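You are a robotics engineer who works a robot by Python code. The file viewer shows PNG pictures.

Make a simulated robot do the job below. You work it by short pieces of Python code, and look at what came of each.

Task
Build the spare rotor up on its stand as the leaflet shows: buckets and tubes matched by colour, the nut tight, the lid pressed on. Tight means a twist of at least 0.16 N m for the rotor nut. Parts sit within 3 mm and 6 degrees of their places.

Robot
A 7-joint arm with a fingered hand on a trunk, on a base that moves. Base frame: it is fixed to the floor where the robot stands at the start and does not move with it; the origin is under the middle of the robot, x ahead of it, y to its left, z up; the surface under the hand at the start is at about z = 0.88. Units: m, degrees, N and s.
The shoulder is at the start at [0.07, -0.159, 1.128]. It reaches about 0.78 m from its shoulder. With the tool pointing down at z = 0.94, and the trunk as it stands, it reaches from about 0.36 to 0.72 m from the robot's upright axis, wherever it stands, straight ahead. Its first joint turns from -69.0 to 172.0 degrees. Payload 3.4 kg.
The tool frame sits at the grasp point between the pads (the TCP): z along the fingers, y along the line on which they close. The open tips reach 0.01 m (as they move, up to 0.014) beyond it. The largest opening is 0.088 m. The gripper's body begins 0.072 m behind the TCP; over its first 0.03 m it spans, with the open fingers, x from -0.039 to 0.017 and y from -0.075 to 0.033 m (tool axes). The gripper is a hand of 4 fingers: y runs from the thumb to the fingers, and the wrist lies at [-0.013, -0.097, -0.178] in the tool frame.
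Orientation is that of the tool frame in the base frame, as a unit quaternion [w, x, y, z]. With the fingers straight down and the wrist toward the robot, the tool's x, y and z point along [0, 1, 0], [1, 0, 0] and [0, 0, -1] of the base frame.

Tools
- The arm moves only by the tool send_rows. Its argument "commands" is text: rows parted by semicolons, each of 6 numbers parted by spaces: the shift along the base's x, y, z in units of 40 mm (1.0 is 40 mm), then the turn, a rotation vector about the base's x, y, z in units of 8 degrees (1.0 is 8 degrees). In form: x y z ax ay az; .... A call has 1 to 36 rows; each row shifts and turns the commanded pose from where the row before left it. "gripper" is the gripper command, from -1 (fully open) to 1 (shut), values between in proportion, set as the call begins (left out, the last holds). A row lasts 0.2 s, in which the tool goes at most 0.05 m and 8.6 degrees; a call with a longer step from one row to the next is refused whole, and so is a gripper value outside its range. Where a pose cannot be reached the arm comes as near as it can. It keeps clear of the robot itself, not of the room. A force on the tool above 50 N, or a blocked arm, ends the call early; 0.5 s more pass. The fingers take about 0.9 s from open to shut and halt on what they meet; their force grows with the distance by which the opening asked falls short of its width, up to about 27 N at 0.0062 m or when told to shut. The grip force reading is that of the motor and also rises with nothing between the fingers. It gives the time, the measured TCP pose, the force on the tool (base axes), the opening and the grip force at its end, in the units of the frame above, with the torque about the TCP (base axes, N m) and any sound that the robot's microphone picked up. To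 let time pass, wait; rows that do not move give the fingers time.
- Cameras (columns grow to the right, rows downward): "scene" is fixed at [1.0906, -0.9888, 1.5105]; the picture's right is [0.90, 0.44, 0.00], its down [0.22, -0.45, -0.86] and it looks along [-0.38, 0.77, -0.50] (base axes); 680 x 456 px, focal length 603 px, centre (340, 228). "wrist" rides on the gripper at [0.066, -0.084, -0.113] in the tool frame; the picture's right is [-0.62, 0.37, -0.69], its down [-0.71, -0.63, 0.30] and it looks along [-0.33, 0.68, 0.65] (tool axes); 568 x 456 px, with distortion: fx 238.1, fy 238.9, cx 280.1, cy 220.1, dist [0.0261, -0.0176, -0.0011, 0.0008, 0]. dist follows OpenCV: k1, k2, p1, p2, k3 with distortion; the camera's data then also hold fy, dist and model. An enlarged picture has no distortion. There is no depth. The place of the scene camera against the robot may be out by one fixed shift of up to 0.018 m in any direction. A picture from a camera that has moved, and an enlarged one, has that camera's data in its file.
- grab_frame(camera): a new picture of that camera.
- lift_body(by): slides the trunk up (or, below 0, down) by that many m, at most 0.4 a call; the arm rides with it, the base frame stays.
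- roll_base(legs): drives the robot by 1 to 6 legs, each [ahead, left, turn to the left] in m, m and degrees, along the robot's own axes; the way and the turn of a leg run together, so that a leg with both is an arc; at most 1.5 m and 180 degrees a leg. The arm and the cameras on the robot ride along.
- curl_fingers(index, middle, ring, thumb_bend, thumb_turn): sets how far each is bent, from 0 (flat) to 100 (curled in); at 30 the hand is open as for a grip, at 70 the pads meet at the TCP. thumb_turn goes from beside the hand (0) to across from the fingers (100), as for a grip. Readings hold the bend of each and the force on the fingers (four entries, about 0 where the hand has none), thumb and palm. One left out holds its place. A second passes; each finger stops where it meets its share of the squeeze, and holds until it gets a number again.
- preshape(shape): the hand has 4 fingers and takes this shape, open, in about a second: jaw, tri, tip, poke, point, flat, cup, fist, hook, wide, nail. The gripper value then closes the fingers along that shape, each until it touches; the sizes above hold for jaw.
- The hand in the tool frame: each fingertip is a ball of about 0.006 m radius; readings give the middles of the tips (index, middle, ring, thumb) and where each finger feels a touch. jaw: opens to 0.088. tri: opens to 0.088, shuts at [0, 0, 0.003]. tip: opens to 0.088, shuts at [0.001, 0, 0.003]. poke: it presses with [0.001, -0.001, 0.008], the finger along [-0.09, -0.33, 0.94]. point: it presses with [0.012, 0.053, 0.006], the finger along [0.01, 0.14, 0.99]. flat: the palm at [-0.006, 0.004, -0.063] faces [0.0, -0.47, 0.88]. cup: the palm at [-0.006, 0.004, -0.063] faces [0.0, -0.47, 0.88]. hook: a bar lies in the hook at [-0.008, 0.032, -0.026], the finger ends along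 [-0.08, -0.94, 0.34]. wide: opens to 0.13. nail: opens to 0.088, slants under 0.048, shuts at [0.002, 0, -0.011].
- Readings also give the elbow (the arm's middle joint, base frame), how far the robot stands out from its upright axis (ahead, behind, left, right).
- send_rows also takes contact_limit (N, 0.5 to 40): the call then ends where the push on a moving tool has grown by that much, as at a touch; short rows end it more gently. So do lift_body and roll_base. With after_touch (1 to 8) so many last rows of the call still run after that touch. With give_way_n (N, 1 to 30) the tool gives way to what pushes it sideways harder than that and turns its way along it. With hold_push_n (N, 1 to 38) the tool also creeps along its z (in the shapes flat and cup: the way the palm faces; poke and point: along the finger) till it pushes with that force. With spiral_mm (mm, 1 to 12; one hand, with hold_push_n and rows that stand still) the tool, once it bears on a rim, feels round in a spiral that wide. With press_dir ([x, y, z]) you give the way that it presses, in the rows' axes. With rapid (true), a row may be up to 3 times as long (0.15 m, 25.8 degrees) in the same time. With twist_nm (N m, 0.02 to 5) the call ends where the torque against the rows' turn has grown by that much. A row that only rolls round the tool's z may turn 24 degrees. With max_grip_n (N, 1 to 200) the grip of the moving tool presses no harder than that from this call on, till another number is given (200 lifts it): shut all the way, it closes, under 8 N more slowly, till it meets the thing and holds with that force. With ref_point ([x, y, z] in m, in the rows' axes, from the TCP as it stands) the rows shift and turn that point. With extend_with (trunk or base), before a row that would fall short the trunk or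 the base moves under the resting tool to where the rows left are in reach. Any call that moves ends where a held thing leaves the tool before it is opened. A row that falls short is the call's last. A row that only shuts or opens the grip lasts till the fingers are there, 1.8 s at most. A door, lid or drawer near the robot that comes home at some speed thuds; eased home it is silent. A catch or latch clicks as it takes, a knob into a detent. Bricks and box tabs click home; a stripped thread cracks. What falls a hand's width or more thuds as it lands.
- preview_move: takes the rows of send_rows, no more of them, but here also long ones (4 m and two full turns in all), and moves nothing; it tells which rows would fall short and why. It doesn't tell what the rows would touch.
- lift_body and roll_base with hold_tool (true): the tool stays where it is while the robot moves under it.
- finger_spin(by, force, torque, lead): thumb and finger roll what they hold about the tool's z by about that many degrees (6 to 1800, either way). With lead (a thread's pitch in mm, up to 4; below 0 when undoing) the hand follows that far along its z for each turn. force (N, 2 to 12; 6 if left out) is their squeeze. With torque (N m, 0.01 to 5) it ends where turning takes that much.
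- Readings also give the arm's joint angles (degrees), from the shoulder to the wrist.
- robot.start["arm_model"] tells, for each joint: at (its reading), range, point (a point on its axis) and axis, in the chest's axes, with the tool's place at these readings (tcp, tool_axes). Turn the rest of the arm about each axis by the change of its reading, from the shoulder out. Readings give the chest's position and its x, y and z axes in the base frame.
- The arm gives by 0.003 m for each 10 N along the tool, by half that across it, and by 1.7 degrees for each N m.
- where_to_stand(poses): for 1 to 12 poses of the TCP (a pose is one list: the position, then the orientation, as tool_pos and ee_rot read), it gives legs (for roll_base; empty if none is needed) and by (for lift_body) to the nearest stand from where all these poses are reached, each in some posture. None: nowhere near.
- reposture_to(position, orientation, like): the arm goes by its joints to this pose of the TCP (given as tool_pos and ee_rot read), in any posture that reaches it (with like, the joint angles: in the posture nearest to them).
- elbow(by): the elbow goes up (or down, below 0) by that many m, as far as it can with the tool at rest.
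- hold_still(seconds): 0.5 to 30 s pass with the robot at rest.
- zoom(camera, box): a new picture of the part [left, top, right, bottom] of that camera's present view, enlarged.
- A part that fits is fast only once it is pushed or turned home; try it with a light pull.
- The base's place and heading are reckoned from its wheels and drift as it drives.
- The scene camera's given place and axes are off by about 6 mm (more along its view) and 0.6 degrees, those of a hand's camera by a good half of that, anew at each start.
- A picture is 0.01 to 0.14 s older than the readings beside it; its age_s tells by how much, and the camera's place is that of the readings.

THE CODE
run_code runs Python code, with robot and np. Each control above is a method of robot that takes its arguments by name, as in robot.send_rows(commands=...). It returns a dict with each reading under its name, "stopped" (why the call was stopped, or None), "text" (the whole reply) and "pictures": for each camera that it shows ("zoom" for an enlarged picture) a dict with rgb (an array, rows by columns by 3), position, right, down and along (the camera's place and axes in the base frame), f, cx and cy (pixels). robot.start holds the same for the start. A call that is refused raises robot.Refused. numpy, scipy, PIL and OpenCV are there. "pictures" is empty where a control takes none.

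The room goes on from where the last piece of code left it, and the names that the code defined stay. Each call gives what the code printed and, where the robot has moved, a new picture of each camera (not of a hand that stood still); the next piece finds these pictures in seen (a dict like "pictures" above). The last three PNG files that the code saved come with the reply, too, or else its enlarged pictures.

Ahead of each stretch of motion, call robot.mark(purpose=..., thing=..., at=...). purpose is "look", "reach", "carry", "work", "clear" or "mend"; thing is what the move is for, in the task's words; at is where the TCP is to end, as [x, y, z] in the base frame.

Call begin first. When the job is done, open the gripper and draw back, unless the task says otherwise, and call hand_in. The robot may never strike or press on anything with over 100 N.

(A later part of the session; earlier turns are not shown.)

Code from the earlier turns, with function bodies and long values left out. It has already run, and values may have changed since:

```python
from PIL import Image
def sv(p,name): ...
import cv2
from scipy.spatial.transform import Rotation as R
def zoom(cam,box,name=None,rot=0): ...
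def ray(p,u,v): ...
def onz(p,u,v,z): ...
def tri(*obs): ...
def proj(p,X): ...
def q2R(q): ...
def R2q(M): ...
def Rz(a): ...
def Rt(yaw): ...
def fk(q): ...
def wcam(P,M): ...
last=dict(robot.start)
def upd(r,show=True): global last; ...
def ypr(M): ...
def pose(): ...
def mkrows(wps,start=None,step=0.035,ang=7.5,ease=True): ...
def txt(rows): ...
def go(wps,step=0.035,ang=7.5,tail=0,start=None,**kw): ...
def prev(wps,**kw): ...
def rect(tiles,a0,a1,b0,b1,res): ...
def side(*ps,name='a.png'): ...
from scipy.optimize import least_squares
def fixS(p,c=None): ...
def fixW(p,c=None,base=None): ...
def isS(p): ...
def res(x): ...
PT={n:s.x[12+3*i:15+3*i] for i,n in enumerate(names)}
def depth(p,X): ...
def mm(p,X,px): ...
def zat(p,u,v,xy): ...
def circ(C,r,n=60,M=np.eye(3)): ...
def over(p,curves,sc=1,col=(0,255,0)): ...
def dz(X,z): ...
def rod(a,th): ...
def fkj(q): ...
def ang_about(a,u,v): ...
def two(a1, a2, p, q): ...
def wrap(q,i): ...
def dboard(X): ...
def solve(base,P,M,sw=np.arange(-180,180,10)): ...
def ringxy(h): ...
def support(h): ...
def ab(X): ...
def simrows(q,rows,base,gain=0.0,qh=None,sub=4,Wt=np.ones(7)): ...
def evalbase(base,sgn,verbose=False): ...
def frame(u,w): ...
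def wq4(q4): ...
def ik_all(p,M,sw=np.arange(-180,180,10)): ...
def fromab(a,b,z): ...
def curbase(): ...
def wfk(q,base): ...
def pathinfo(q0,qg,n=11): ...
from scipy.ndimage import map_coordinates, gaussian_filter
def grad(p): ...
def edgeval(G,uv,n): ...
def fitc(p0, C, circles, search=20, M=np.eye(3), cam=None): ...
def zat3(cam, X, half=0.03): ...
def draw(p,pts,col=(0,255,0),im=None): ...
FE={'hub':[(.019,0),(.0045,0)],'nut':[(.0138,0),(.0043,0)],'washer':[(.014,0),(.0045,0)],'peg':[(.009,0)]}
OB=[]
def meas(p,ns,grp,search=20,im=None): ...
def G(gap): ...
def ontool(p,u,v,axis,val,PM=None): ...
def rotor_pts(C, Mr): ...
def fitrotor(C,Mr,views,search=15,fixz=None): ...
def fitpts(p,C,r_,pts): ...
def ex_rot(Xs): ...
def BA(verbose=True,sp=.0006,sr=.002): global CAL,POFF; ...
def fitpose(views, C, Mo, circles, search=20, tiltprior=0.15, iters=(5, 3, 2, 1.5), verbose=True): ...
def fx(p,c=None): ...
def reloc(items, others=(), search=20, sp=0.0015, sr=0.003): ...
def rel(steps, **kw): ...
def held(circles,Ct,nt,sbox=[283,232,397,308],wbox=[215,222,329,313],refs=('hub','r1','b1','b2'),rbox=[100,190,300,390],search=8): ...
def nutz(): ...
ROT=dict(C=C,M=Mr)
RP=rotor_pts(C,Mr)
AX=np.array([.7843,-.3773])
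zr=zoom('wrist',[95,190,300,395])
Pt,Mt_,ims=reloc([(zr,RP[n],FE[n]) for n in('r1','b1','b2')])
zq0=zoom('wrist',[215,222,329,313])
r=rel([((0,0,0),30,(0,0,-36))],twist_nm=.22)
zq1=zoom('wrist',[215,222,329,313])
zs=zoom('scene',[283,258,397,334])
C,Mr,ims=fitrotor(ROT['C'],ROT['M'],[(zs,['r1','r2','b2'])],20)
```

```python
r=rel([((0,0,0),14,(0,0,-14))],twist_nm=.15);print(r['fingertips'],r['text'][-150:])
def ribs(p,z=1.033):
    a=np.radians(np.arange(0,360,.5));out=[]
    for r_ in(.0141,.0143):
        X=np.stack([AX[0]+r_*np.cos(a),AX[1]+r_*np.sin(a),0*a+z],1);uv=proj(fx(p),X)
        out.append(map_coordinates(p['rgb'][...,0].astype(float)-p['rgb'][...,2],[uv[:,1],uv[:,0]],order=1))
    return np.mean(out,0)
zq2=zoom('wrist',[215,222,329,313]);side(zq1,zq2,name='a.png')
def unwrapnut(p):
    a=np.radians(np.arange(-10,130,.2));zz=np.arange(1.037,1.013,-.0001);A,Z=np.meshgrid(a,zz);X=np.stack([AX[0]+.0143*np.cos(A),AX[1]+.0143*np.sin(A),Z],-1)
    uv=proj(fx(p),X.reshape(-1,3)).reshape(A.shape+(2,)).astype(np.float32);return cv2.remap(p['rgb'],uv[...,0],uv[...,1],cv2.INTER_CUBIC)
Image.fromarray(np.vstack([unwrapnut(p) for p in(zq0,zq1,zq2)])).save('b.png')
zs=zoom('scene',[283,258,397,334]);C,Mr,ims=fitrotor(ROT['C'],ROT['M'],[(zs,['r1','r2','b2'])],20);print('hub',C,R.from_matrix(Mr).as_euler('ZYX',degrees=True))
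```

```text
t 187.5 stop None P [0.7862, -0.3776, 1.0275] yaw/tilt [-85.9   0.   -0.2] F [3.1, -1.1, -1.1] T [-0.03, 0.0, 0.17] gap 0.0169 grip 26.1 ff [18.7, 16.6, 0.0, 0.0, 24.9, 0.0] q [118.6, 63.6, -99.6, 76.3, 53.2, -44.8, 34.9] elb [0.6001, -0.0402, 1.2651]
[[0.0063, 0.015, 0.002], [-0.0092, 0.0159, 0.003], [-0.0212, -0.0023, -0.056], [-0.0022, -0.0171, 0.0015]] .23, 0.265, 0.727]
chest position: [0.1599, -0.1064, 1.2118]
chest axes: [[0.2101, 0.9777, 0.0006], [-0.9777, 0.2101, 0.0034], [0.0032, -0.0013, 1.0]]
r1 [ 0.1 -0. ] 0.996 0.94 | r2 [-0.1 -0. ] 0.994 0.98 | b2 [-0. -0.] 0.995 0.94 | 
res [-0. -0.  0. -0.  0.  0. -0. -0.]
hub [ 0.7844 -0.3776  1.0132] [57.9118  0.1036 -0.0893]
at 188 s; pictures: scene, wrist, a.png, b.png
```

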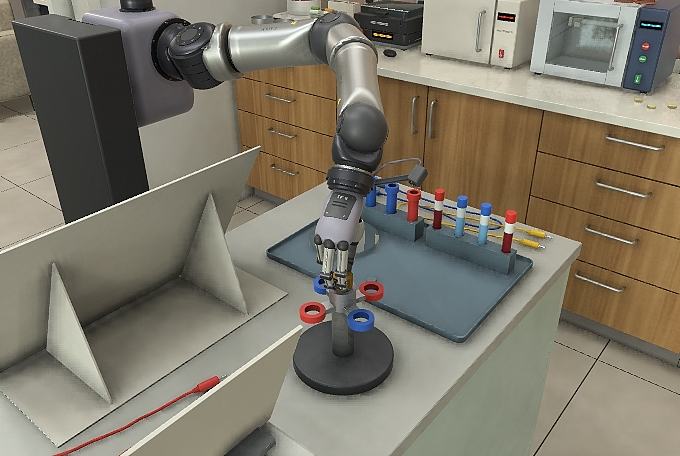

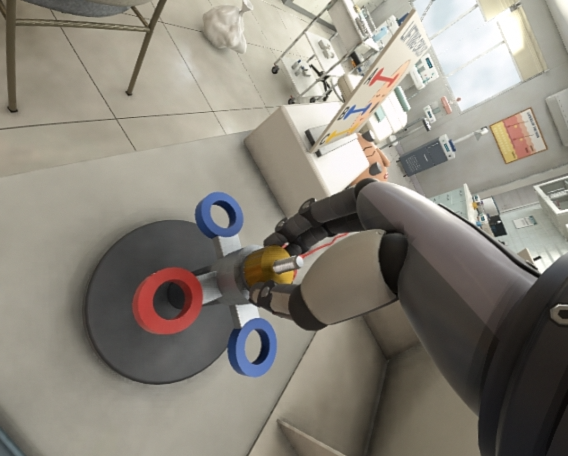

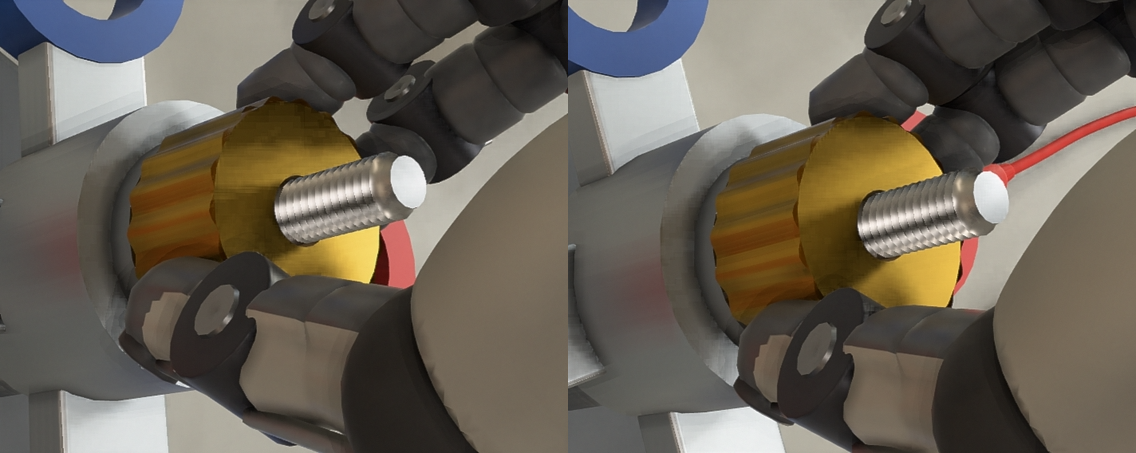

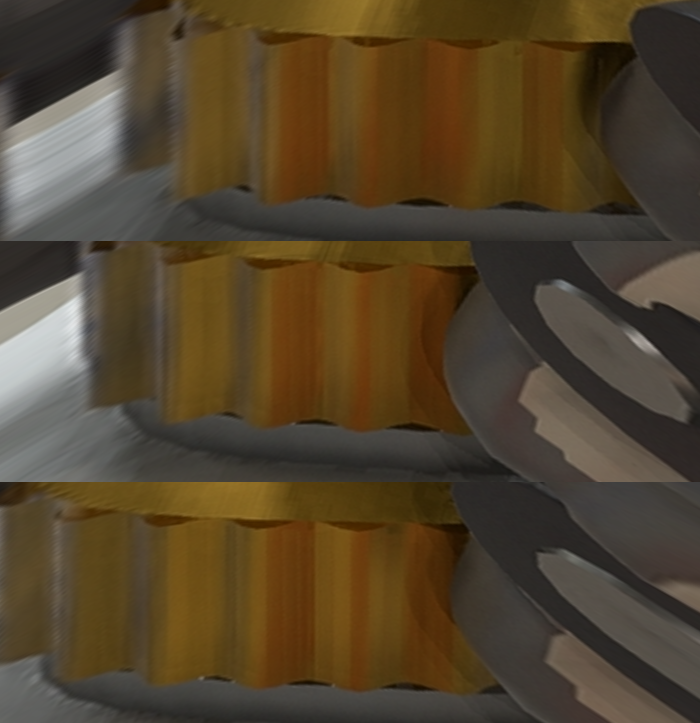

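```python
def torq(n=5):
    T=[];F=[]
    for i in range(n):
        r=upd(robot.hold_still(seconds=.5),False);T.append(r['wrist_torque']);F.append(r.get('mean force',r['force']))
    T=np.array(T);print('Tz',T[:,2],'mean',T.mean(0),'F',np.mean(F,0),r['fingertips'],r['finger forces']);return T[:,2].mean()
torq(5);print(last['text'])
```

```text
Tz [0.18 0.2  0.14 0.15 0.1 ] mean [-0.026  0.01   0.154] F [ 1.004 -1.208 -0.03 ] [[0.0049, 0.0157, 0.0032], [-0.0089, 0.0153, 0.0028], [-0.0212, -0.0023, -0.056], [-0.0013, -0.0186, 0.002]] [16.1, 12.1, 0.0, 0.0, 26.0, 0.0]
time_s: 190.1
tool_pos: [0.783, -0.3773, 1.028]
ee_rot: [-0.001, 0.999, 0.035, -0.002]
force: [-0.9, -1.2, 0.3]
mean force: [-1.07, -1.22, -0.23]
wrist_torque: [-0.01, 0.02, 0.1]
finger_gap: 0.017
grip_force: 25.9
shape: tri
bend: [61.0, 62.0, 100.0, 60.0, 100.0]
finger forces: [16.1, 12.1, 0.0, 0.0, 26.0, 0.0]
fingertips: [[0.0049, 0.0157, 0.0032], [-0.0089, 0.0153, 0.0028], [-0.0212, -0.0023, -0.056], [-0.0013, -0.0186, 0.002]]
touch: [[0.004, 0.0141, 0.0033], [-0.0071, 0.0113, 0.0035], -, [-0.0012, -0.0143, 0.0025]]
joint angles: [118.6, 63.7, -99.6, 76.3, 53.1, -44.9, 34.9]
elbow: [0.6001, -0.0402, 1.2651]
trunk travel left (down, up): [-0.835, 0.005]
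robot x, y, heading: [0.1554, -0.1078, 77.9]
stands out: [0.254, 0.23, 0.265, 0.726]
chest position: [0.1587, -0.1055, 1.2122]
chest axes: [[0.2101, 0.9777, 0.0009], [-0.9777, 0.2101, 0.0024], [0.0022, -0.0014, 1.0]]
at 190 s; pictures: scene, wrist
```

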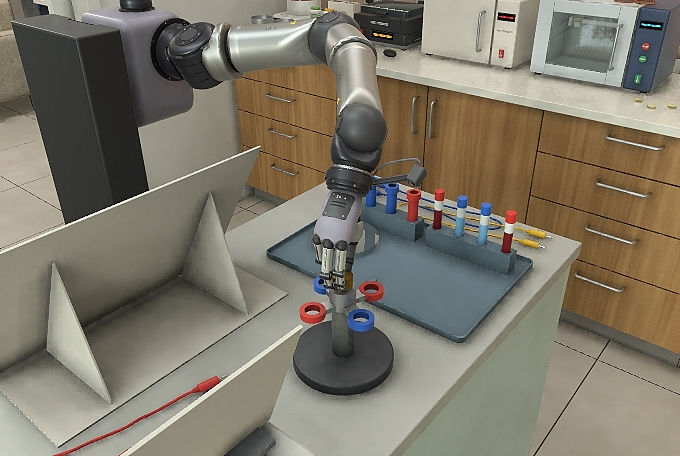

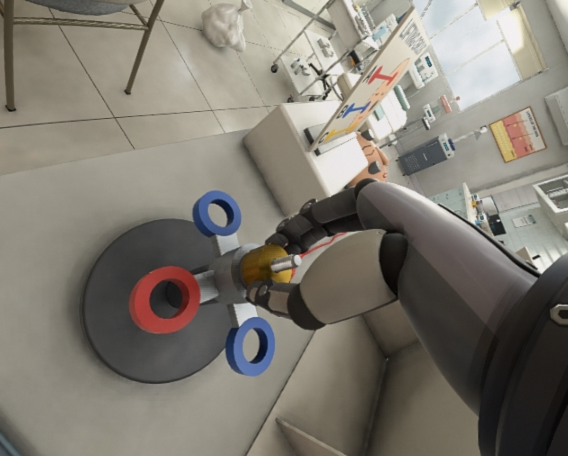

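```python
r=rel([((0,0,0),10,(0,0,-20))],twist_nm=.16);print(r['fingertips'],r['text'][-150:])
zq3=zoom('wrist',[215,222,329,313]);side(zq2,zq3,name='a.png')
Image.fromarray(np.vstack([unwrapnut(p) for p in(zq1,zq2,zq3)])).save('b.png')
zs=zoom('scene',[283,258,397,334]);C,Mr,ims=fitrotor(ROT['C'],ROT['M'],[(zs,['r1','r2','b2'])],20);print('hub',C,R.from_matrix(Mr).as_euler('ZYX',degrees=True))
```

```text
t 192.7 stop stopped in row 10: the torque grew by the amount asked; the commanded pose is now the measured one P [0.7804, -0.3779, 1.0289] yaw/tilt [-103.8   -0.2   -0.3] F [-4.8, 2.1, 0.2] T [-0.03, 0.02, 0.28] gap 0.0162 grip 26.3 ff [19.5, 12.5, 0.0, 0.0, 30.0, 0.0] q [110.8, 68.2, -96.7, 65.9, 46.0, -59.2, 59.0] elb [0.6029, -0.0569, 1.243]
[[0.0072, 0.0151, 0.0033], [-0.0062, 0.015, 0.0035], [-0.0212, -0.0023, -0.056], [-0.0012, -0.0182, 0.0025]] , [-0.9777, 0.2101, 0.001], [0.0009, -0.0005, 1.0]]
stopped in row 10: the torque grew by the amount asked; the commanded pose is now the measured one
r1 [ 0.1 -0. ] 0.996 0.95 | r2 [-0.1 -0. ] 0.994 0.99 | b2 [-0.  0.] 0.995 0.95 | 
res [-0.  0. -0. -0.  0.  0.  0. -0.]
hub [ 0.7844 -0.3776  1.0132] [57.9069  0.1017 -0.076 ]
at 193 s; pictures: scene, wrist, a.png, b.png
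```

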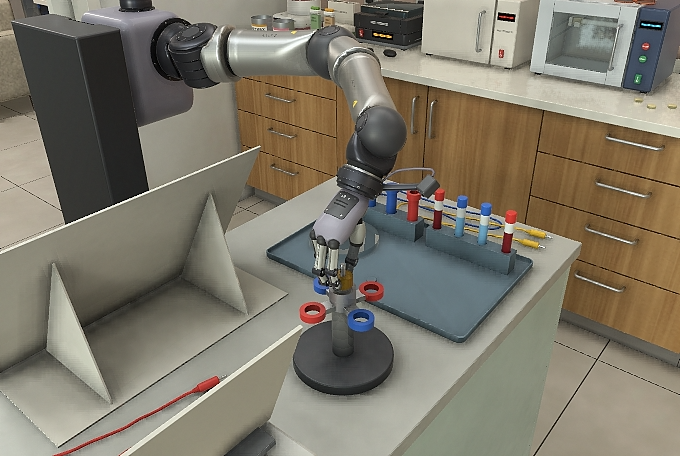

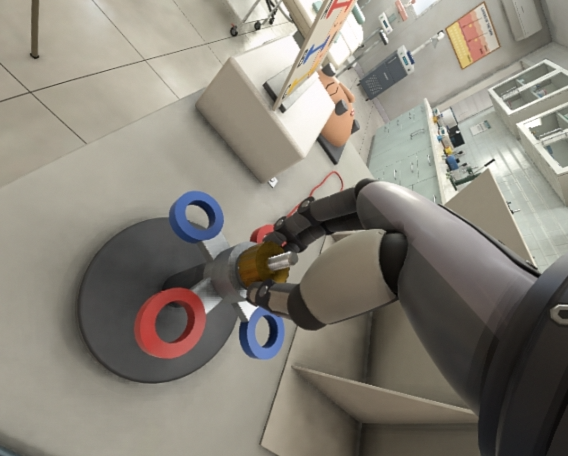

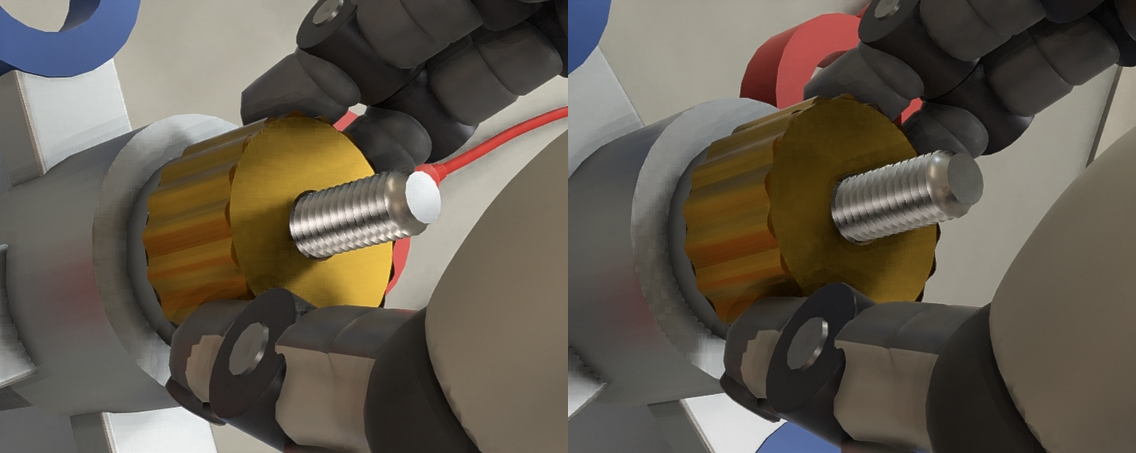

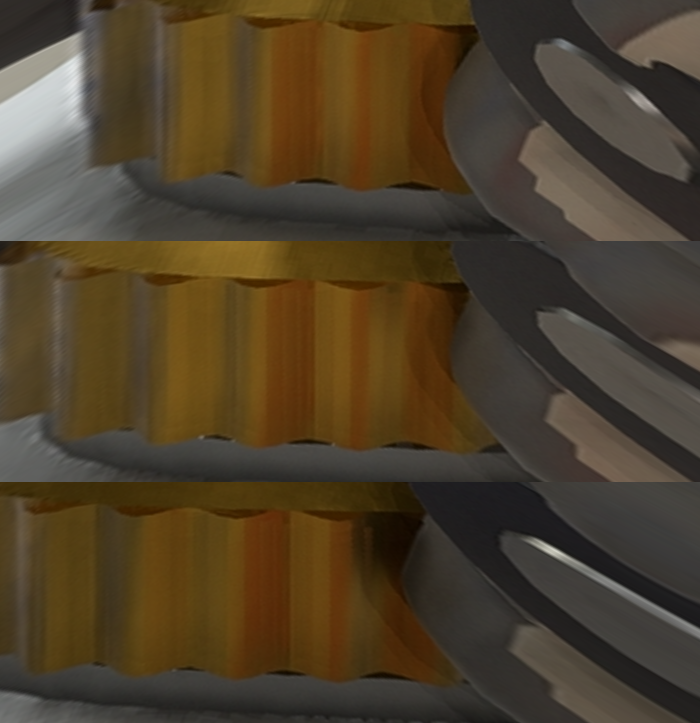

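```python
ROT=dict(C=np.array([.7843,-.3774,1.013]),M=Rz(57.92));RP=rotor_pts(ROT['C'],ROT['M'])
P,M=pose()
robot.mark(purpose='clear',thing='rotor nut',at=[float(AX[0]),float(AX[1]),1.07])
upd(robot.send_rows(commands='0 0 0 0 0 0',gripper=G(.048)))
B=PT['B3'];robot.mark(purpose='reach',thing='red bucket',at=[float(B[0]),float(B[1]),.981])
wps=[(np.r_[AX,1.066],Rt(-101),.018),((.775,-.31,1.08),Rt(-95)),((.75,-.06,1.045),Rt(-78)),((B[0],B[1],1.005),Rt(-76),.025)]
prev(wps);r=go(wps,tail=1)
def seetop(n,ci,search=20):
    za=zat3('wrist',PT[n],.022);uv,s,ok,cv=fitc(za,PT[n],ci,search);X=onz(fx(za),*uv,PT[n][2]);print(n,'seen',X,'d mm',((X-PT[n])*1e3).round(1),round(s,3),round(ok,2));return X,draw(za,cv)
X,im=seetop('B3',FE['B3']);side(im,zoom('scene',[283,258,397,334]),name='a.png')
```

```text
t 194.3 stop None P [0.7826, -0.3785, 1.0276] yaw/tilt [-103.8   -0.1   -0.5] F [0.6, -0.6, -0.4] T [-0.01, 0.0, 0.0] gap 0.0469 grip 0.1 ff [0.1, 0.0, 0.0, 0.0, 0.0, 0.0] q [110.9, 68.2, -96.8, 65.9, 46.1, -59.2, 58.9] elb [0.6029, -0.0569, 1.243]
every row is in reach
fingertips at the last pose, as now bent (base frame): [[0.76, -0.028, 1.003], [0.747, -0.032, 1.003], [0.725, 0.0, 1.054], [0.739, 0.029, 1.004]]
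t 198.6 stop None P [0.7463, -0.0004, 1.0059] yaw/tilt [-76.3  -0.2   0.1] F [0.2, 0.3, -0.3] T [0.01, 0.02, 0.02] gap 0.0474 grip 0.0 ff [0.1, 0.0, 0.1, 0.1, 0.0, 0.0] q [96.8, 5.4, -79.6, 98.8, 51.0, -57.4, 64.5] elb [0.4376, 0.1897, 1.242]
B3 seen [ 0.7461 -0.0004  0.9825] d mm [-0.5  0.3  0. ] 1.004 0.99
at 199 s; pictures: scene, wrist, a.png
```

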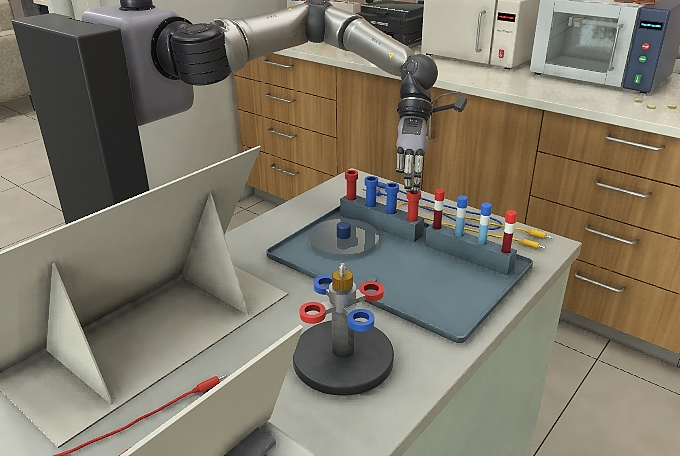

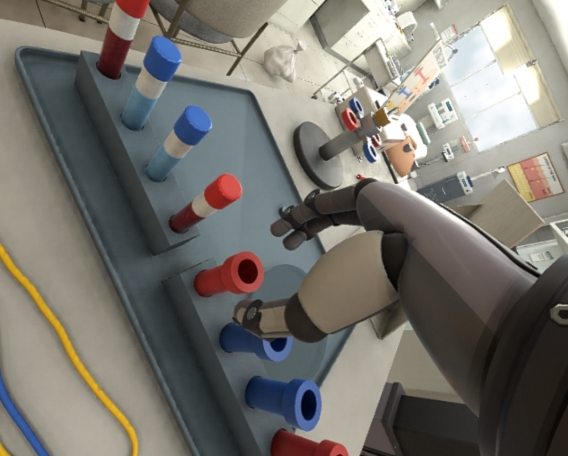

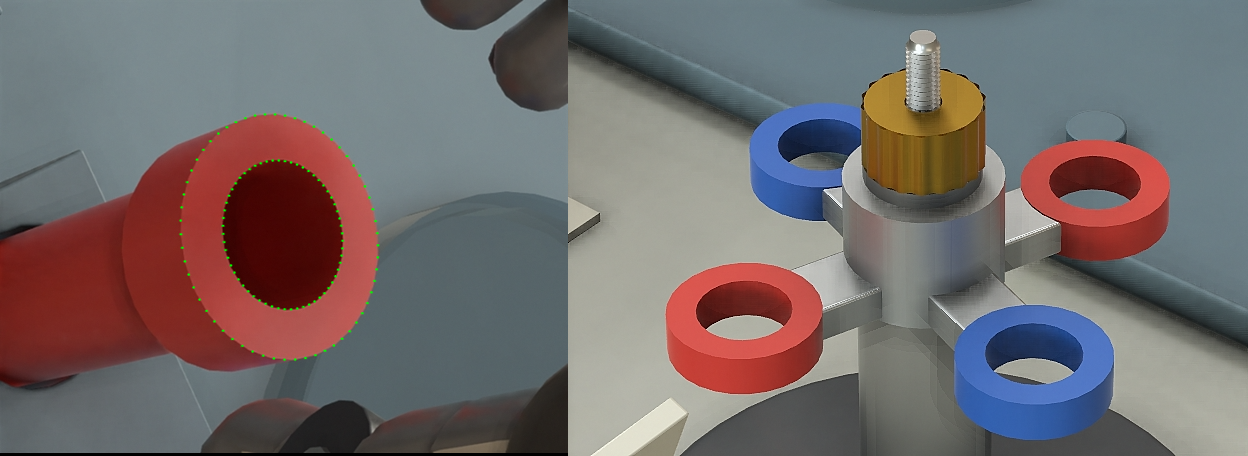

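```python
GC=np.array([.0003,-.001,0])
def grab(X,zg,force):
    P,M=pose();Pg=dz(X-M@GC,zg);rel([((Pg-P)*[.7,.7,.45],1),((Pg-P)*[.3,.3,.35],1),((Pg-P)*[0,0,.2],1)])
    r=upd(robot.send_rows(commands='0 0 0 0 0 0',gripper=1,max_grip_n=force));print(r['fingertips']);return r
def cylcur(p,C,Mo,model):
    U=[];N=[];a=Mo[:,2]
    for m in model:
        if m[0]=='c':
            uv=proj(p,circ(C+a*m[2],m[1],49,Mo))[:-1];t=np.roll(uv,-1,0)-np.roll(uv,1,0);n=np.stack([t[:,1],-t[:,0]],1)
            U.append(uv);N.append(n/np.linalg.norm(n,axis=1)[:,None])
        else:
            v=p['position']-C;v=v-a*(a@v);d=np.linalg.norm(v);v/=d;w=np.cross(a,v);s_=m[1]/d
            for sg in(1,-1):
                X=C+m[1]*(v*s_+sg*w*np.sqrt(1-s_*s_))+np.linspace(m[2],m[3],m[4])[:,None]*a;uv=proj(p,X);t=uv[-1]-uv[0];n=np.array([t[1],-t[0]])/np.linalg.norm(t)
                U.append(uv);N.append(np.tile(n,(len(uv),1)))
    return np.vstack(U),np.vstack(N)
def fitcyl(views,C,a,models,iters=(14,8,4,2.5,1.5)):
    C=np.array(C,float);Mo=R.align_vectors([a],[[0,0,1]])[0].as_matrix();cams=[fx(p) for p in views]
    for w in iters:
        data=[]
        for p,c,m in zip(views,cams,models):
            U,N=cylcur(c,C,Mo,m);tt=np.linspace(-w,w,41);E=edgeval(grad(p),U[:,None]+tt[None,:,None]*N[:,None],N[:,None]);i=E.argmax(1);ok=(i>0)&(i<40)&(E.max(1)>3)
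            data.append((c,m,U+tt[i][:,None]*N,N,ok))
        def f(x):
            Mn=R.from_rotvec([x[3],x[4],0]).as_matrix()@Mo
            return np.concatenate([((cylcur(c,C+x[:3],Mn,m)[0]-pts)*N).sum(1)[ok] for c,m,pts,N,ok in data]+[x[:3]/.005,x[3:]/.1])
        x=least_squares(f,np.zeros(5),loss='cauchy',f_scale=max(.5,w/5),x_scale=[1e-3]*3+[.02]*2).x;C=C+x[:3];Mo=R.from_rotvec([x[3],x[4],0]).as_matrix()@Mo
    print('inliers',[round(float(d[4].mean()),2) for d in data],'rms',np.sqrt(np.mean(f(x)**2)).round(2))
    return C,Mo[:,2],[draw(p,cylcur(c,C,Mo,m)[0]) for p,c,m in zip(views,cams,models)]
BUCK=[('c',.014,0),('c',.0085,0),('s',.0139,-.001,-.011,8),('s',.0103,-.02,-.085,40)]
grab(X,.9812,9)
P,M=pose();za=zoom('wrist',[175,205,320,321]);C,a,ims=fitcyl([za],dz(X,.9825),np.array([0,0,1.]),[BUCK[:3]+[('s',.0103,-.02,-.055,30)]]);Ct=M.T@(C-P);at=M.T@a;print('in tool',Ct,at);side(*ims,name='a.png')
if last['finger_gap']>.012 and np.abs(Ct[:2]).max()<.005:
    Rg=RP['r2'];MS=Rt(-72);Pg=dz(Rg,.993+.097+.008)-MS@Ct
    robot.mark(purpose='carry',thing='red bucket',at=[float(Rg[0]),float(Rg[1]),1.003])
    wps=[(P+[0,0,.052],M,.018),((.745,-.07,1.08),Rt(-75)),((.735,-.25,1.115),Rt(-73)),((.738,-.385,1.112),MS),(Pg,MS,.02)]
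    prev(wps);r=go(wps,tail=1)
```

```text
t 199.6 stop None P [0.7458, -0.0012, 0.9815] yaw/tilt [-76.3  -0.2   0.1] F [0.2, -0.1, 0.4] T [0.0, 0.01, -0.02] gap 0.0474 grip 0.0 ff [0.0, 0.2, 0.0, 0.0, 0.1, 0.0] q [94.7, 6.3, -76.6, 98.2, 52.5, -55.0, 65.7] elb [0.4395, 0.1859, 1.2313]
t 201.7 stop None P [0.746, -0.0013, 0.9811] yaw/tilt [-76.3  -0.2   0.1] F [-0.9, -0.5, -0.1] T [-0.02, 0.01, -0.03] gap 0.0219 grip 9.3 ff [4.4, 4.0, 0.0, 0.0, 7.9, 0.0] q [94.7, 6.4, -76.5, 98.1, 52.5, -55.0, 65.8] elb [0.4395, 0.1859, 1.2313]
[[0.0083, 0.0146, 0.0024], [-0.007, 0.0151, 0.0026], [-0.0215, -0.0063, -0.0514], [0.0005, -0.0195, 0.0014]]
inliers [0.8] rms 0.35
in tool [ 0.0011 -0.001  -0.002 ] [-0.0043  0.0011 -1.    ]
every row is in reach
fingertips at the last pose, as now bent (base frame): [[0.771, -0.432, 1.093], [0.757, -0.437, 1.093], [0.737, -0.421, 1.147], [0.752, -0.402, 1.094]]
t 206.4 stop None P [0.7591, -0.4213, 1.0962] yaw/tilt [-71.6   0.3   0.4] F [-0.2, -0.3, -0.6] T [0.01, 0.0, 0.01] gap 0.0219 grip 9.1 ff [4.7, 3.8, 0.0, 0.0, 8.0, 0.0] q [154.8, 57.0, -126.7, 80.9, 50.9, -37.5, 8.4] elb [0.5742, -0.0813, 1.3373]
at 206 s; pictures: scene, wrist, a.png
```

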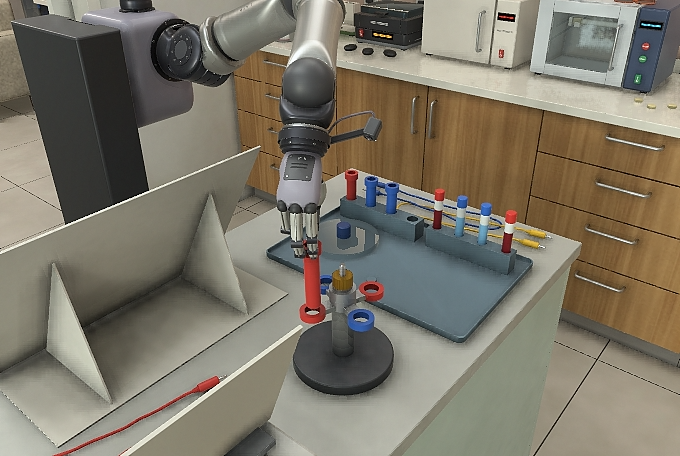

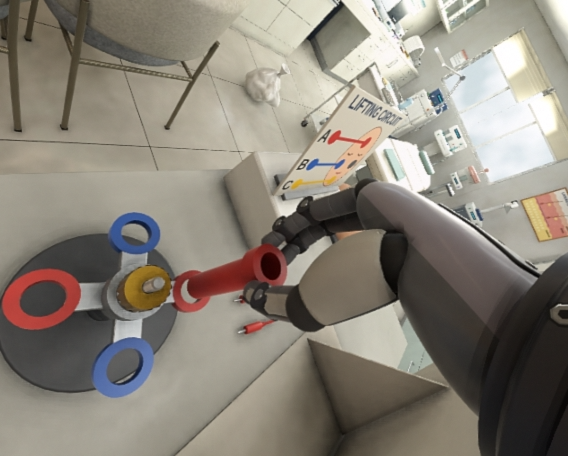

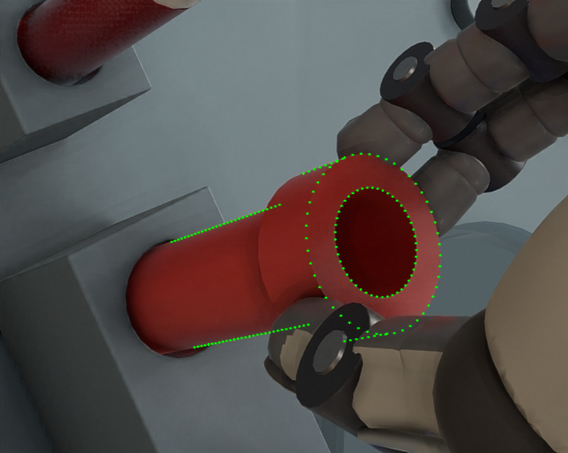

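```python
def wbox(Xs,pad=12):
    p=fx(robot.grab_frame(camera='wrist')['pictures']['wrist']);uv=proj(p,np.vstack(Xs));lo=uv.min(0)-pad;hi=uv.max(0)+pad;c=(lo+hi)/2;h=max((hi-lo)[1]/2,(hi-lo)[0]/2*456/568,38);w=h*568/456
    c=np.clip(c,[w,h],[568-w,456-h]);return [round(c[0]-w),round(c[1]-h),round(c[0]+w),round(c[1]+h)]
def hover(Ct,at,model,L,target,refs,smodel=None):
    P,M=pose();C=P+M@Ct;a=M@at
    zr=zoom('wrist',wbox([circ(X,.018) for X,ci in refs]));za=zoom('wrist',wbox([circ(C,.015),circ(C-a*L,.012),circ(target,.016)]));zs=zat3('scene',C-a*L*.55,.065)
    Pt,Mt_,im0=reloc([(zr,X,ci) for X,ci in refs],[za],search=12)
    C,a,ims=fitcyl([za,zs],Pt+Mt_@Ct,Mt_@at,[model,smodel or model])
    F=C-a*L;print('top',C,'axis',a,'foot-target mm',((F-target)*1e3).round(1),'top-target',((C-target)*1e3).round(1),'in tool',Mt_.T@(C-Pt),Mt_.T@a)
    for im,p in zip(ims,(za,zs)): draw(p,proj(fx(p),circ(target,.011,30)),(255,255,0),im)
    side(*ims,name='a.png');side(im0[0],name='b.png')
    return C,a,F,Pt,Mt_
REF=lambda ns:[(RP[n],FE[n]) for n in ns]
C,a,F,Pt,Mt_=hover(Ct,at,BUCK,.097,RP['r2'],REF(['r1','b1','b2']),BUCK[2:])
```

```text
[-1.1  3.3] 0.999 0.97 | [-0.7  3.4] 0.997 0.98 | [-0.5  2.3] 0.995 0.98 | 
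shift mm [ 0.73 -0.57  0.02] deg [-0.01 -0.02  0.01] res px [-0.  0.  0. -0. -0. -0.]
inliers [0.81, 0.93] rms 0.4
top [ 0.7602 -0.4193  1.0986] axis [-0.0078 -0.0103  0.9999] foot-target mm [ 2.2 -0.2  8.6] top-target [  1.4  -1.2 105.6] in tool [ 0.0012 -0.0023 -0.0024] [-0.0036  0.0027 -1.    ]
at 206 s; pictures: a.png, b.png
```

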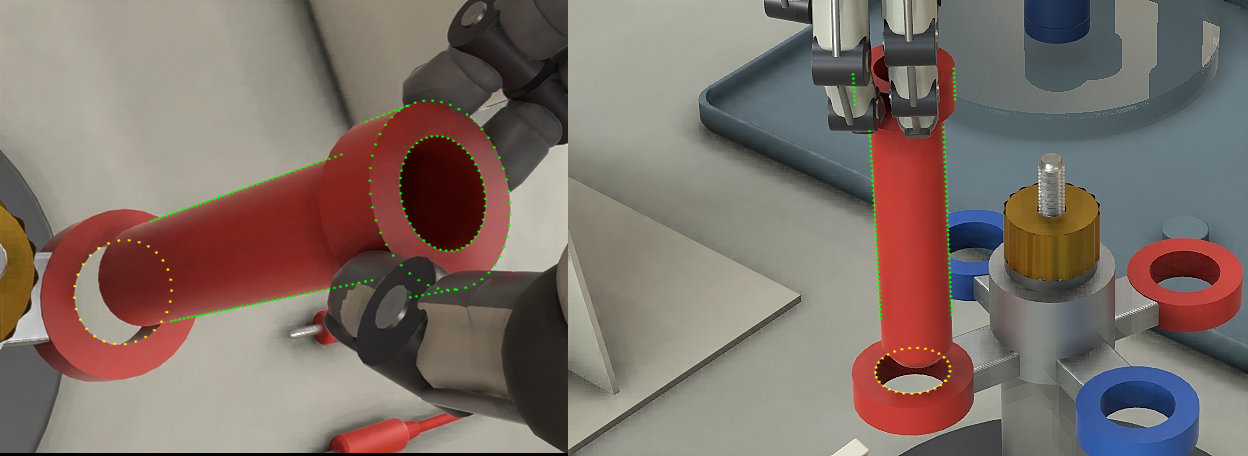

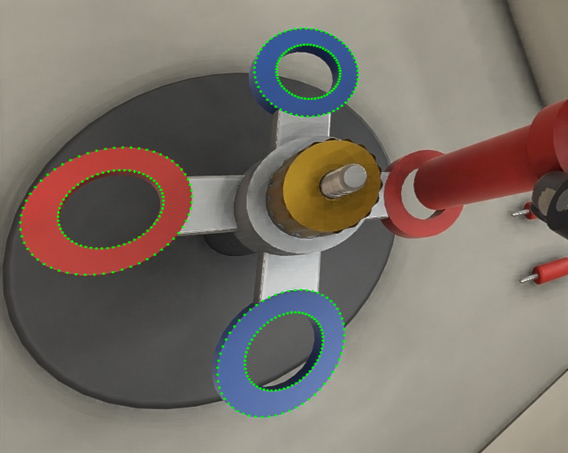

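```python
def insert(C,F,T,ztop,extra=.001,lim=4):
    f=(T-F)[:2];t=(T-C)[:2];D=C[2]-ztop+extra;gap=F[2]-T[2];d0=max(min(.003,gap-.003),0);d1=.002;d2=gap+.008-d0-d1;d3=D-d0-d1-d2
    n3=int(np.ceil(d3/.005))
    return rel([(np.r_[f,-d0],1),((0,0,-d1),1),((0,0,-d2),int(np.ceil(d2/.004))),(np.r_[t-f,-d3],n3)],contact_limit=lim)
r=insert(C,F,RP['r2'],1.005)
zoom('scene',[265,250,385,340],'a.png')
```

```text
t 211.2 stop None P [0.757, -0.4177, 1.0026] yaw/tilt [-71.7   0.2   0.3] F [-1.1, -0.5, 1.6] T [-0.03, -0.02, 0.01] gap 0.0205 grip 8.7 ff [5.2, 4.8, 0.0, 0.0, 7.9, 0.0] q [152.3, 64.7, -116.2, 83.2, 57.0, -25.4, 5.8] elb [0.5899, -0.092, 1.3053]
at 211 s; pictures: scene, wrist, a.png
```

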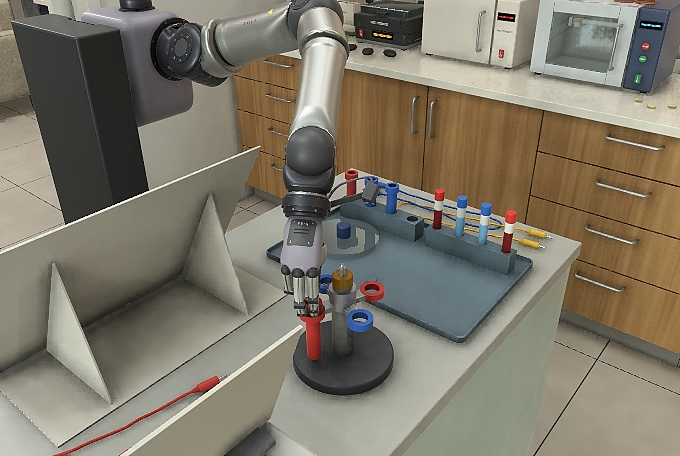

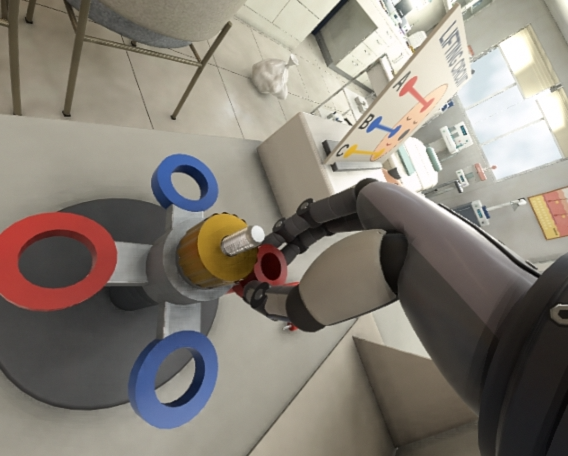

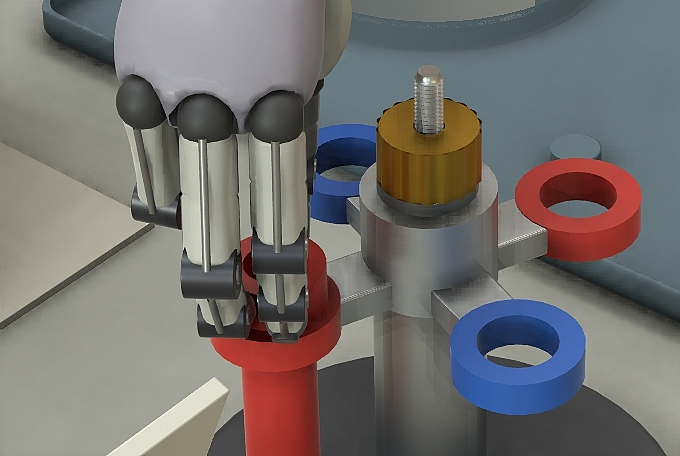

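```python
def leave_to(thing0,thing,X,yaw,zg,gap0=.042,zclear=1.07,zh=None,via=None):
    P,M=pose();y0=ypr(M)[0]
    robot.mark(purpose='clear',thing=thing0,at=[float(P[0]),float(P[1]),zclear])
    upd(robot.send_rows(commands='0 0 0 0 0 0',gripper=G(gap0)))
    robot.mark(purpose='reach',thing=thing,at=[float(X[0]),float(X[1]),float(zg)])
    zh=X[2]+.022 if zh is None else zh;A=dz(P,zclear);H=dz(X,zh);yl=lambda t:Rt(y0+(yaw-y0)*t);d=np.linalg.norm((H-A)[:2])
    wps=[(A-[0,0,.008],M,.02),(dz(A+(H-A)*(.04/d),zclear+.008),yl(.1)),(dz(A+(H-A)*.45,zclear+.005),yl(.5)),(dz(A+(H-A)*(1-.04/d),zh+.025),yl(.92)),(H,Rt(yaw),.022)]
    r=robot.preview_move(commands=txt(mkrows(wps)))
    if 'every row is in reach' not in r['text']: print(r['text']);raise Exception('reach')
    return go(wps,tail=1)
def take_bucket(n,thing,ring,yaw,way):
    X,im=seetop(n,FE[n]);assert np.linalg.norm(X-PT[n])<.004
    grab(X,.9812,9)
    P,M=pose();za=zoom('wrist',[175,205,320,321]);C,a,ims=fitcyl([za],dz(X,.9825),np.array([0,0,1.]),[BUCK[:3]+[('s',.0103,-.02,-.055,30)]]);Ct=M.T@(C-P);at=M.T@a;print('in tool',Ct,at);side(im,*ims,name='c.png')
    assert last['finger_gap']>.012 and np.abs(Ct[:2]).max()<.005
    Rg=RP[ring];MS=Rt(yaw);Pg=dz(Rg,.993+.097+.008)-MS@Ct;y0=ypr(M)[0]
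    robot.mark(purpose='carry',thing=thing,at=[float(Rg[0]),float(Rg[1]),1.003])
    wps=[(P+[0,0,.052],M,.018)]+[(w[0],Rt(y0+(yaw-y0)*w[1])) for w in way]+[(Pg,MS,.02)]
    r=robot.preview_move(commands=txt(mkrows(wps)))
    if 'every row is in reach' not in r['text']: print(r['text']);raise Exception('reach')
    go(wps,tail=1);return Ct,at
leave_to('red bucket','blue bucket',PT['B2'],-80,.981)
Ct,at=take_bucket('B2','blue bucket','b2',-80,[((.715,-.06,1.08),.2),((.815,-.27,1.115),.7),((.832,-.37,1.112),1)])
C,a,F,Pt,Mt_=hover(Ct,at,BUCK,.097,RP['b2'],REF(['r1','b2'])+[(dz(AX,1.033),FE['nut'])],BUCK[2:])
```

```text
t 212.4 stop None P [0.7562, -0.4191, 1.0009] yaw/tilt [-71.6   0.2   0.3] F [0.1, -0.6, 0.7] T [0.01, -0.02, 0.02] gap 0.0426 grip 0.0 ff [0.0, 0.0, 0.0, 0.1, 0.0, 0.1] q [152.3, 64.7, -116.1, 83.2, 56.9, -25.4, 5.8] elb [0.5899, -0.092, 1.3053]
t 217.1 stop None P [0.6992, 0.0107, 1.007] yaw/tilt [-79.8   0.   -0.3] F [-0.2, -0.2, -0.1] T [0.01, 0.02, 0.02] gap 0.0419 grip 0.0 ff [0.0, 0.0, 0.1, 0.0, 0.0, 0.1] q [98.7, -2.8, -78.4, 107.5, 49.6, -58.5, 68.2] elb [0.3997, 0.2014, 1.2477]
B2 seen [0.6978 0.0106 0.9825] d mm [0.3 1.9 0. ] 1.01 0.96
t 218.1 stop None P [0.6966, 0.0078, 0.9793] yaw/tilt [-80.2  -0.2  -0.5] F [-0.5, 0.0, 0.3] T [0.0, -0.01, 0.03] gap 0.0419 grip 0.1 ff [0.1, 0.0, 0.1, 0.0, 0.0, 0.0] q [96.7, -2.1, -75.2, 107.3, 51.6, -56.3, 69.8] elb [0.4017, 0.2037, 1.2387]
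t 220.0 stop None P [0.6966, 0.0077, 0.9793] yaw/tilt [-80.2  -0.2  -0.5] F [-0.8, -0.4, 0.1] T [0.0, 0.02, -0.03] gap 0.0213 grip 9.4 ff [3.6, 3.8, 0.0, 0.0, 7.6, 0.1] q [96.7, -2.1, -75.2, 107.3, 51.6, -56.3, 69.8] elb [0.4017, 0.2037, 1.2387]
[[0.0068, 0.0168, 0.0025], [-0.0083, 0.0148, 0.0027], [-0.022, -0.0069, -0.0503], [0.0007, -0.0171, 0.0018]]
inliers [0.8] rms 0.41
in tool [ 0.0022  0.     -0.0023] [ 0.0043  0.0178 -0.9998]
t 224.8 stop None P [0.8221, -0.4033, 1.094] yaw/tilt [-80.2   0.1   0.1] F [0.2, 0.5, -0.2] T [0.01, 0.0, 0.01] gap 0.0216 grip 8.9 ff [4.0, 4.0, 0.0, 0.0, 7.7, 0.0] q [140.1, 68.7, -123.1, 58.9, 49.4, -53.5, 33.1] elb [0.5943, -0.0869, 1.283]
[ 2.  -1.3] 0.991 0.98 | [7.1 3.7] 0.988 0.68 | [3.3 5.4] 0.993 0.76 | 
shift mm [ 2.15  0.66 -0.51] deg [0.07 0.02 1.69] res px [ 0.4  0.4 -0.2 -0.5 -0.2 -0.1]
inliers [0.84, 0.88] rms 0.61
top [ 0.8252 -0.4029  1.096 ] axis [-0.0008 -0.005   1.    ] foot-target mm [0.3 0.5 6. ] top-target [  0.2  -0.  103. ] in tool [ 0.0009  0.0004 -0.0025] [ 0.0004  0.0017 -1.    ]
at 225 s; pictures: scene, wrist, c.png, a.png, b.png
```

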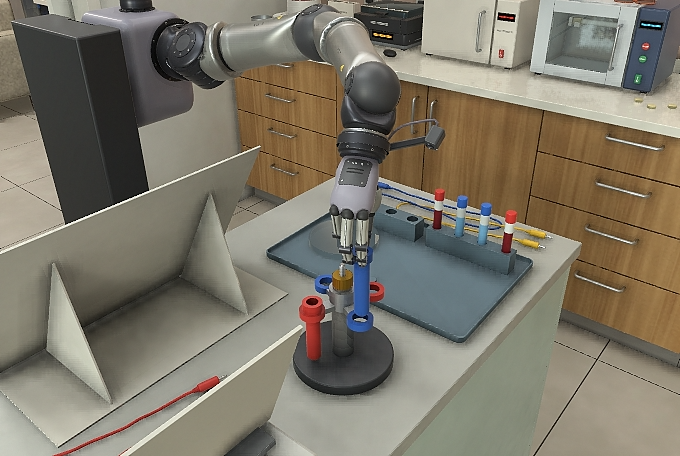

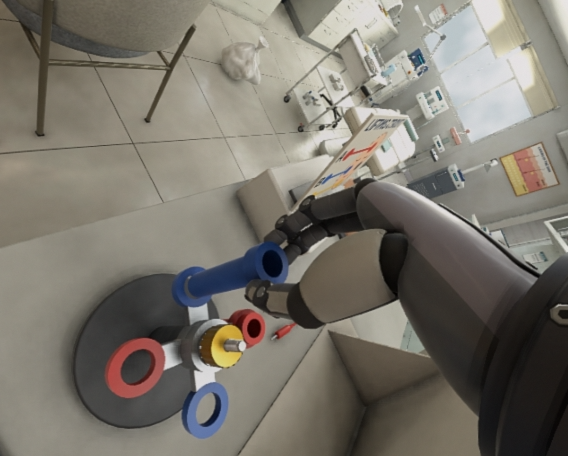

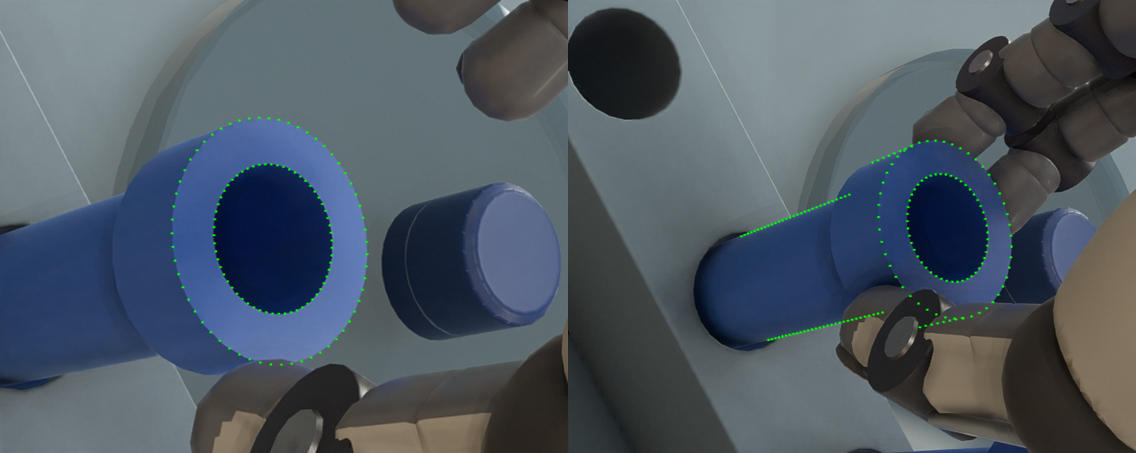

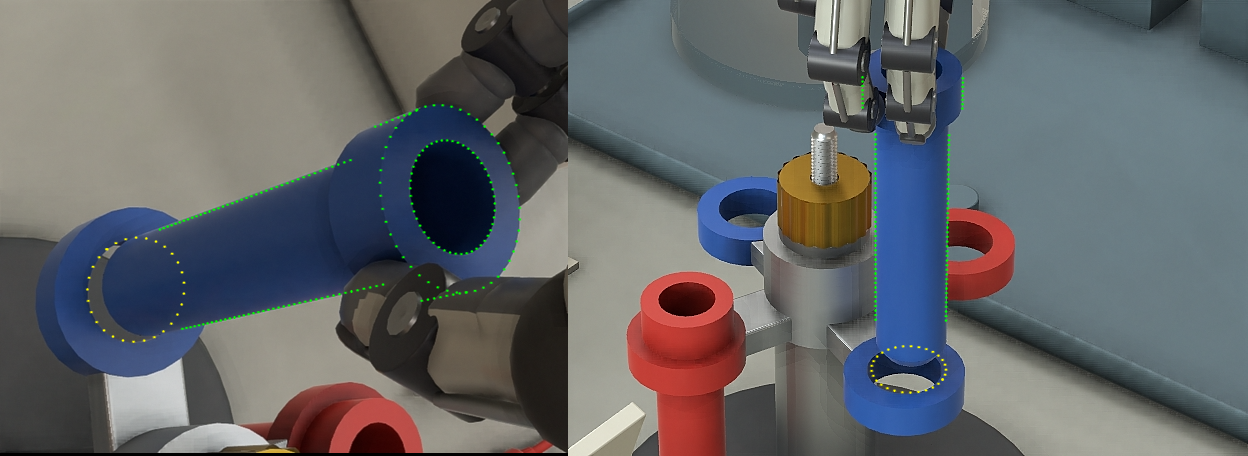

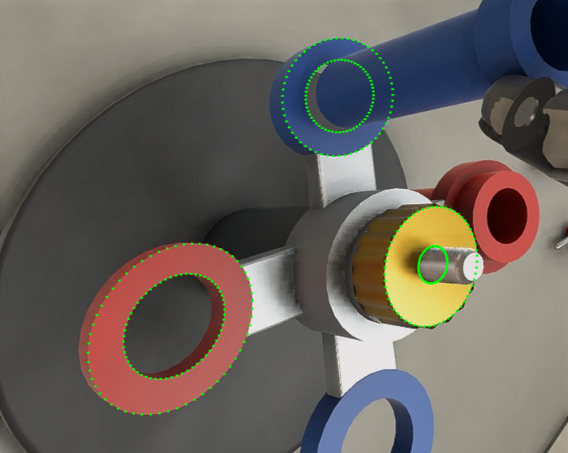

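```python
zs=zoom('scene',[283,258,397,334])
C0,Mr,ims=fitrotor(ROT['C'],ROT['M'],[(zs,['r1','b1','b2'])],14);print('hub',C0,R.from_matrix(Mr).as_euler('ZYX',degrees=True))
for n,X,ci in(('nut',dz(AX,1.033),FE['nut']),('bucket',dz(RP['r2'],1.005),FE['B0'])):
    uv,s,ok,cv=fitc(zs,X,ci,14);print(n,onz(fx(zs),*uv,X[2]),X,round(s,3),ok);draw(zs,cv,im=ims[0])
zd=zoom('scene',[285,250,405,400]);uv,s,ok,cv=fitc(zd,PT['disc'],FE['disc'],8);print('disc',uv,[o[2] for o in OB if o[0]=='disc'][0])
side(ims[0],draw(zd,cv),name='a.png')
```

```text
r1 [4.1 3.2] 0.999 0.57 | b1 [ 6.6 -2.4] 0.992 0.68 | b2 [-5.6  1.5] 0.994 0.74 | 
res [-0. -0.  0.  0. -0.  0. -0.  0.]
hub [ 0.784  -0.3764  1.0124] [55.9725  0.0951 -0.0017]
nut [ 0.7839 -0.3763  1.033 ] [ 0.7843 -0.3773  1.033 ] 1.012 0.6833333333333333
bucket [ 0.7577 -0.4161  1.005 ] [ 0.7588 -0.4181  1.005 ] 0.993 0.9916666666666667
disc [333.8089 304.8412] [333.5571 304.9676]
at 225 s; pictures: a.png
```

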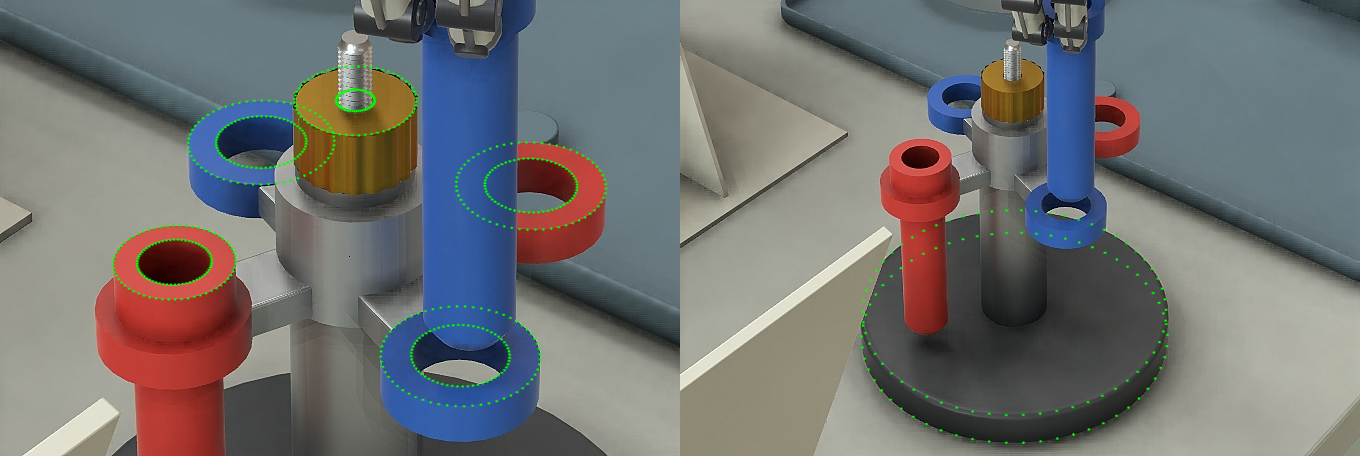

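```python
FILL={'r2':True}
def feat(n): return (dz(RP[n],1.005),FE['B0']) if FILL.get(n) else (RP[n],FE[n])
def refit(ns):
    global RP
    zs=zoom('scene',[283,258,397,334]);obs=[];c=fx(zs);im=zs['rgb'].copy()
    for n in ns:
        X,ci=feat(n);uv,s,ok,cv=fitc(zs,X,ci,9);obs.append((n,X[2],uv,.15 if not FILL.get(n) else 1.));draw(zs,cv,im=im);print(n,(uv-proj(c,X)).round(1),round(ok,2),end=' | ')
    def f(x):
        d=rotor_pts(np.r_[x[:2],1.013],Rz(x[2]));return np.r_[np.concatenate([(proj(c,dz(d[n],z_))-uv)/w for n,z_,uv,w in obs]),(x[:2]-[.7843,-.3774])/.0005]
    s=least_squares(f,[.7843,-.3774,57],x_scale=[1e-3,1e-3,1],loss='soft_l1');print('rotor',s.x,s.fun.round(1));ROT.update(C=np.r_[s.x[:2],1.013],M=Rz(s.x[2]));RP=rotor_pts(ROT['C'],ROT['M']);return im
refit(['r1','b1','b2','r2'])
C,a,F,Pt,Mt_=hover(Ct,at,BUCK,.097,RP['b2'],[feat(n) for n in('r1','b2','b1')],BUCK[2:])
```

```text
r1 [4.1 3.3] 0.58 | b1 [ 6.7 -2.3] 0.7 | b2 [-5.6  1.5] 0.75 | r2 [ 0.  -5.9] 0.99 | rotor [ 0.7844 -0.3772 55.9406] [ 1.3 -1.2 -0.8 -0.6 -0.1  2.4 -2.7  1.7  0.1  0.4]
[2.6 4.2] 0.992 0.96 | [1.9 3.3] 0.995 0.67 | [2.  3.2] 0.994 0.99 | 
shift mm [ 1.55 -0.25  0.13] deg [ 0.01  0.02 -0.03] res px [-0.  -0.1 -0.1  0.   0.1  0.1]
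inliers [0.85, 0.86] rms 0.44
top [ 0.8249 -0.4032  1.0974] axis [-0.0053 -0.0102  0.9999] foot-target mm [1.3 1.9 7.4] top-target [  0.7   0.9 104.4] in tool [ 0.0013 -0.0001 -0.0032] [-0.005   0.0071 -1.    ]
at 225 s; pictures: a.png, b.png
```

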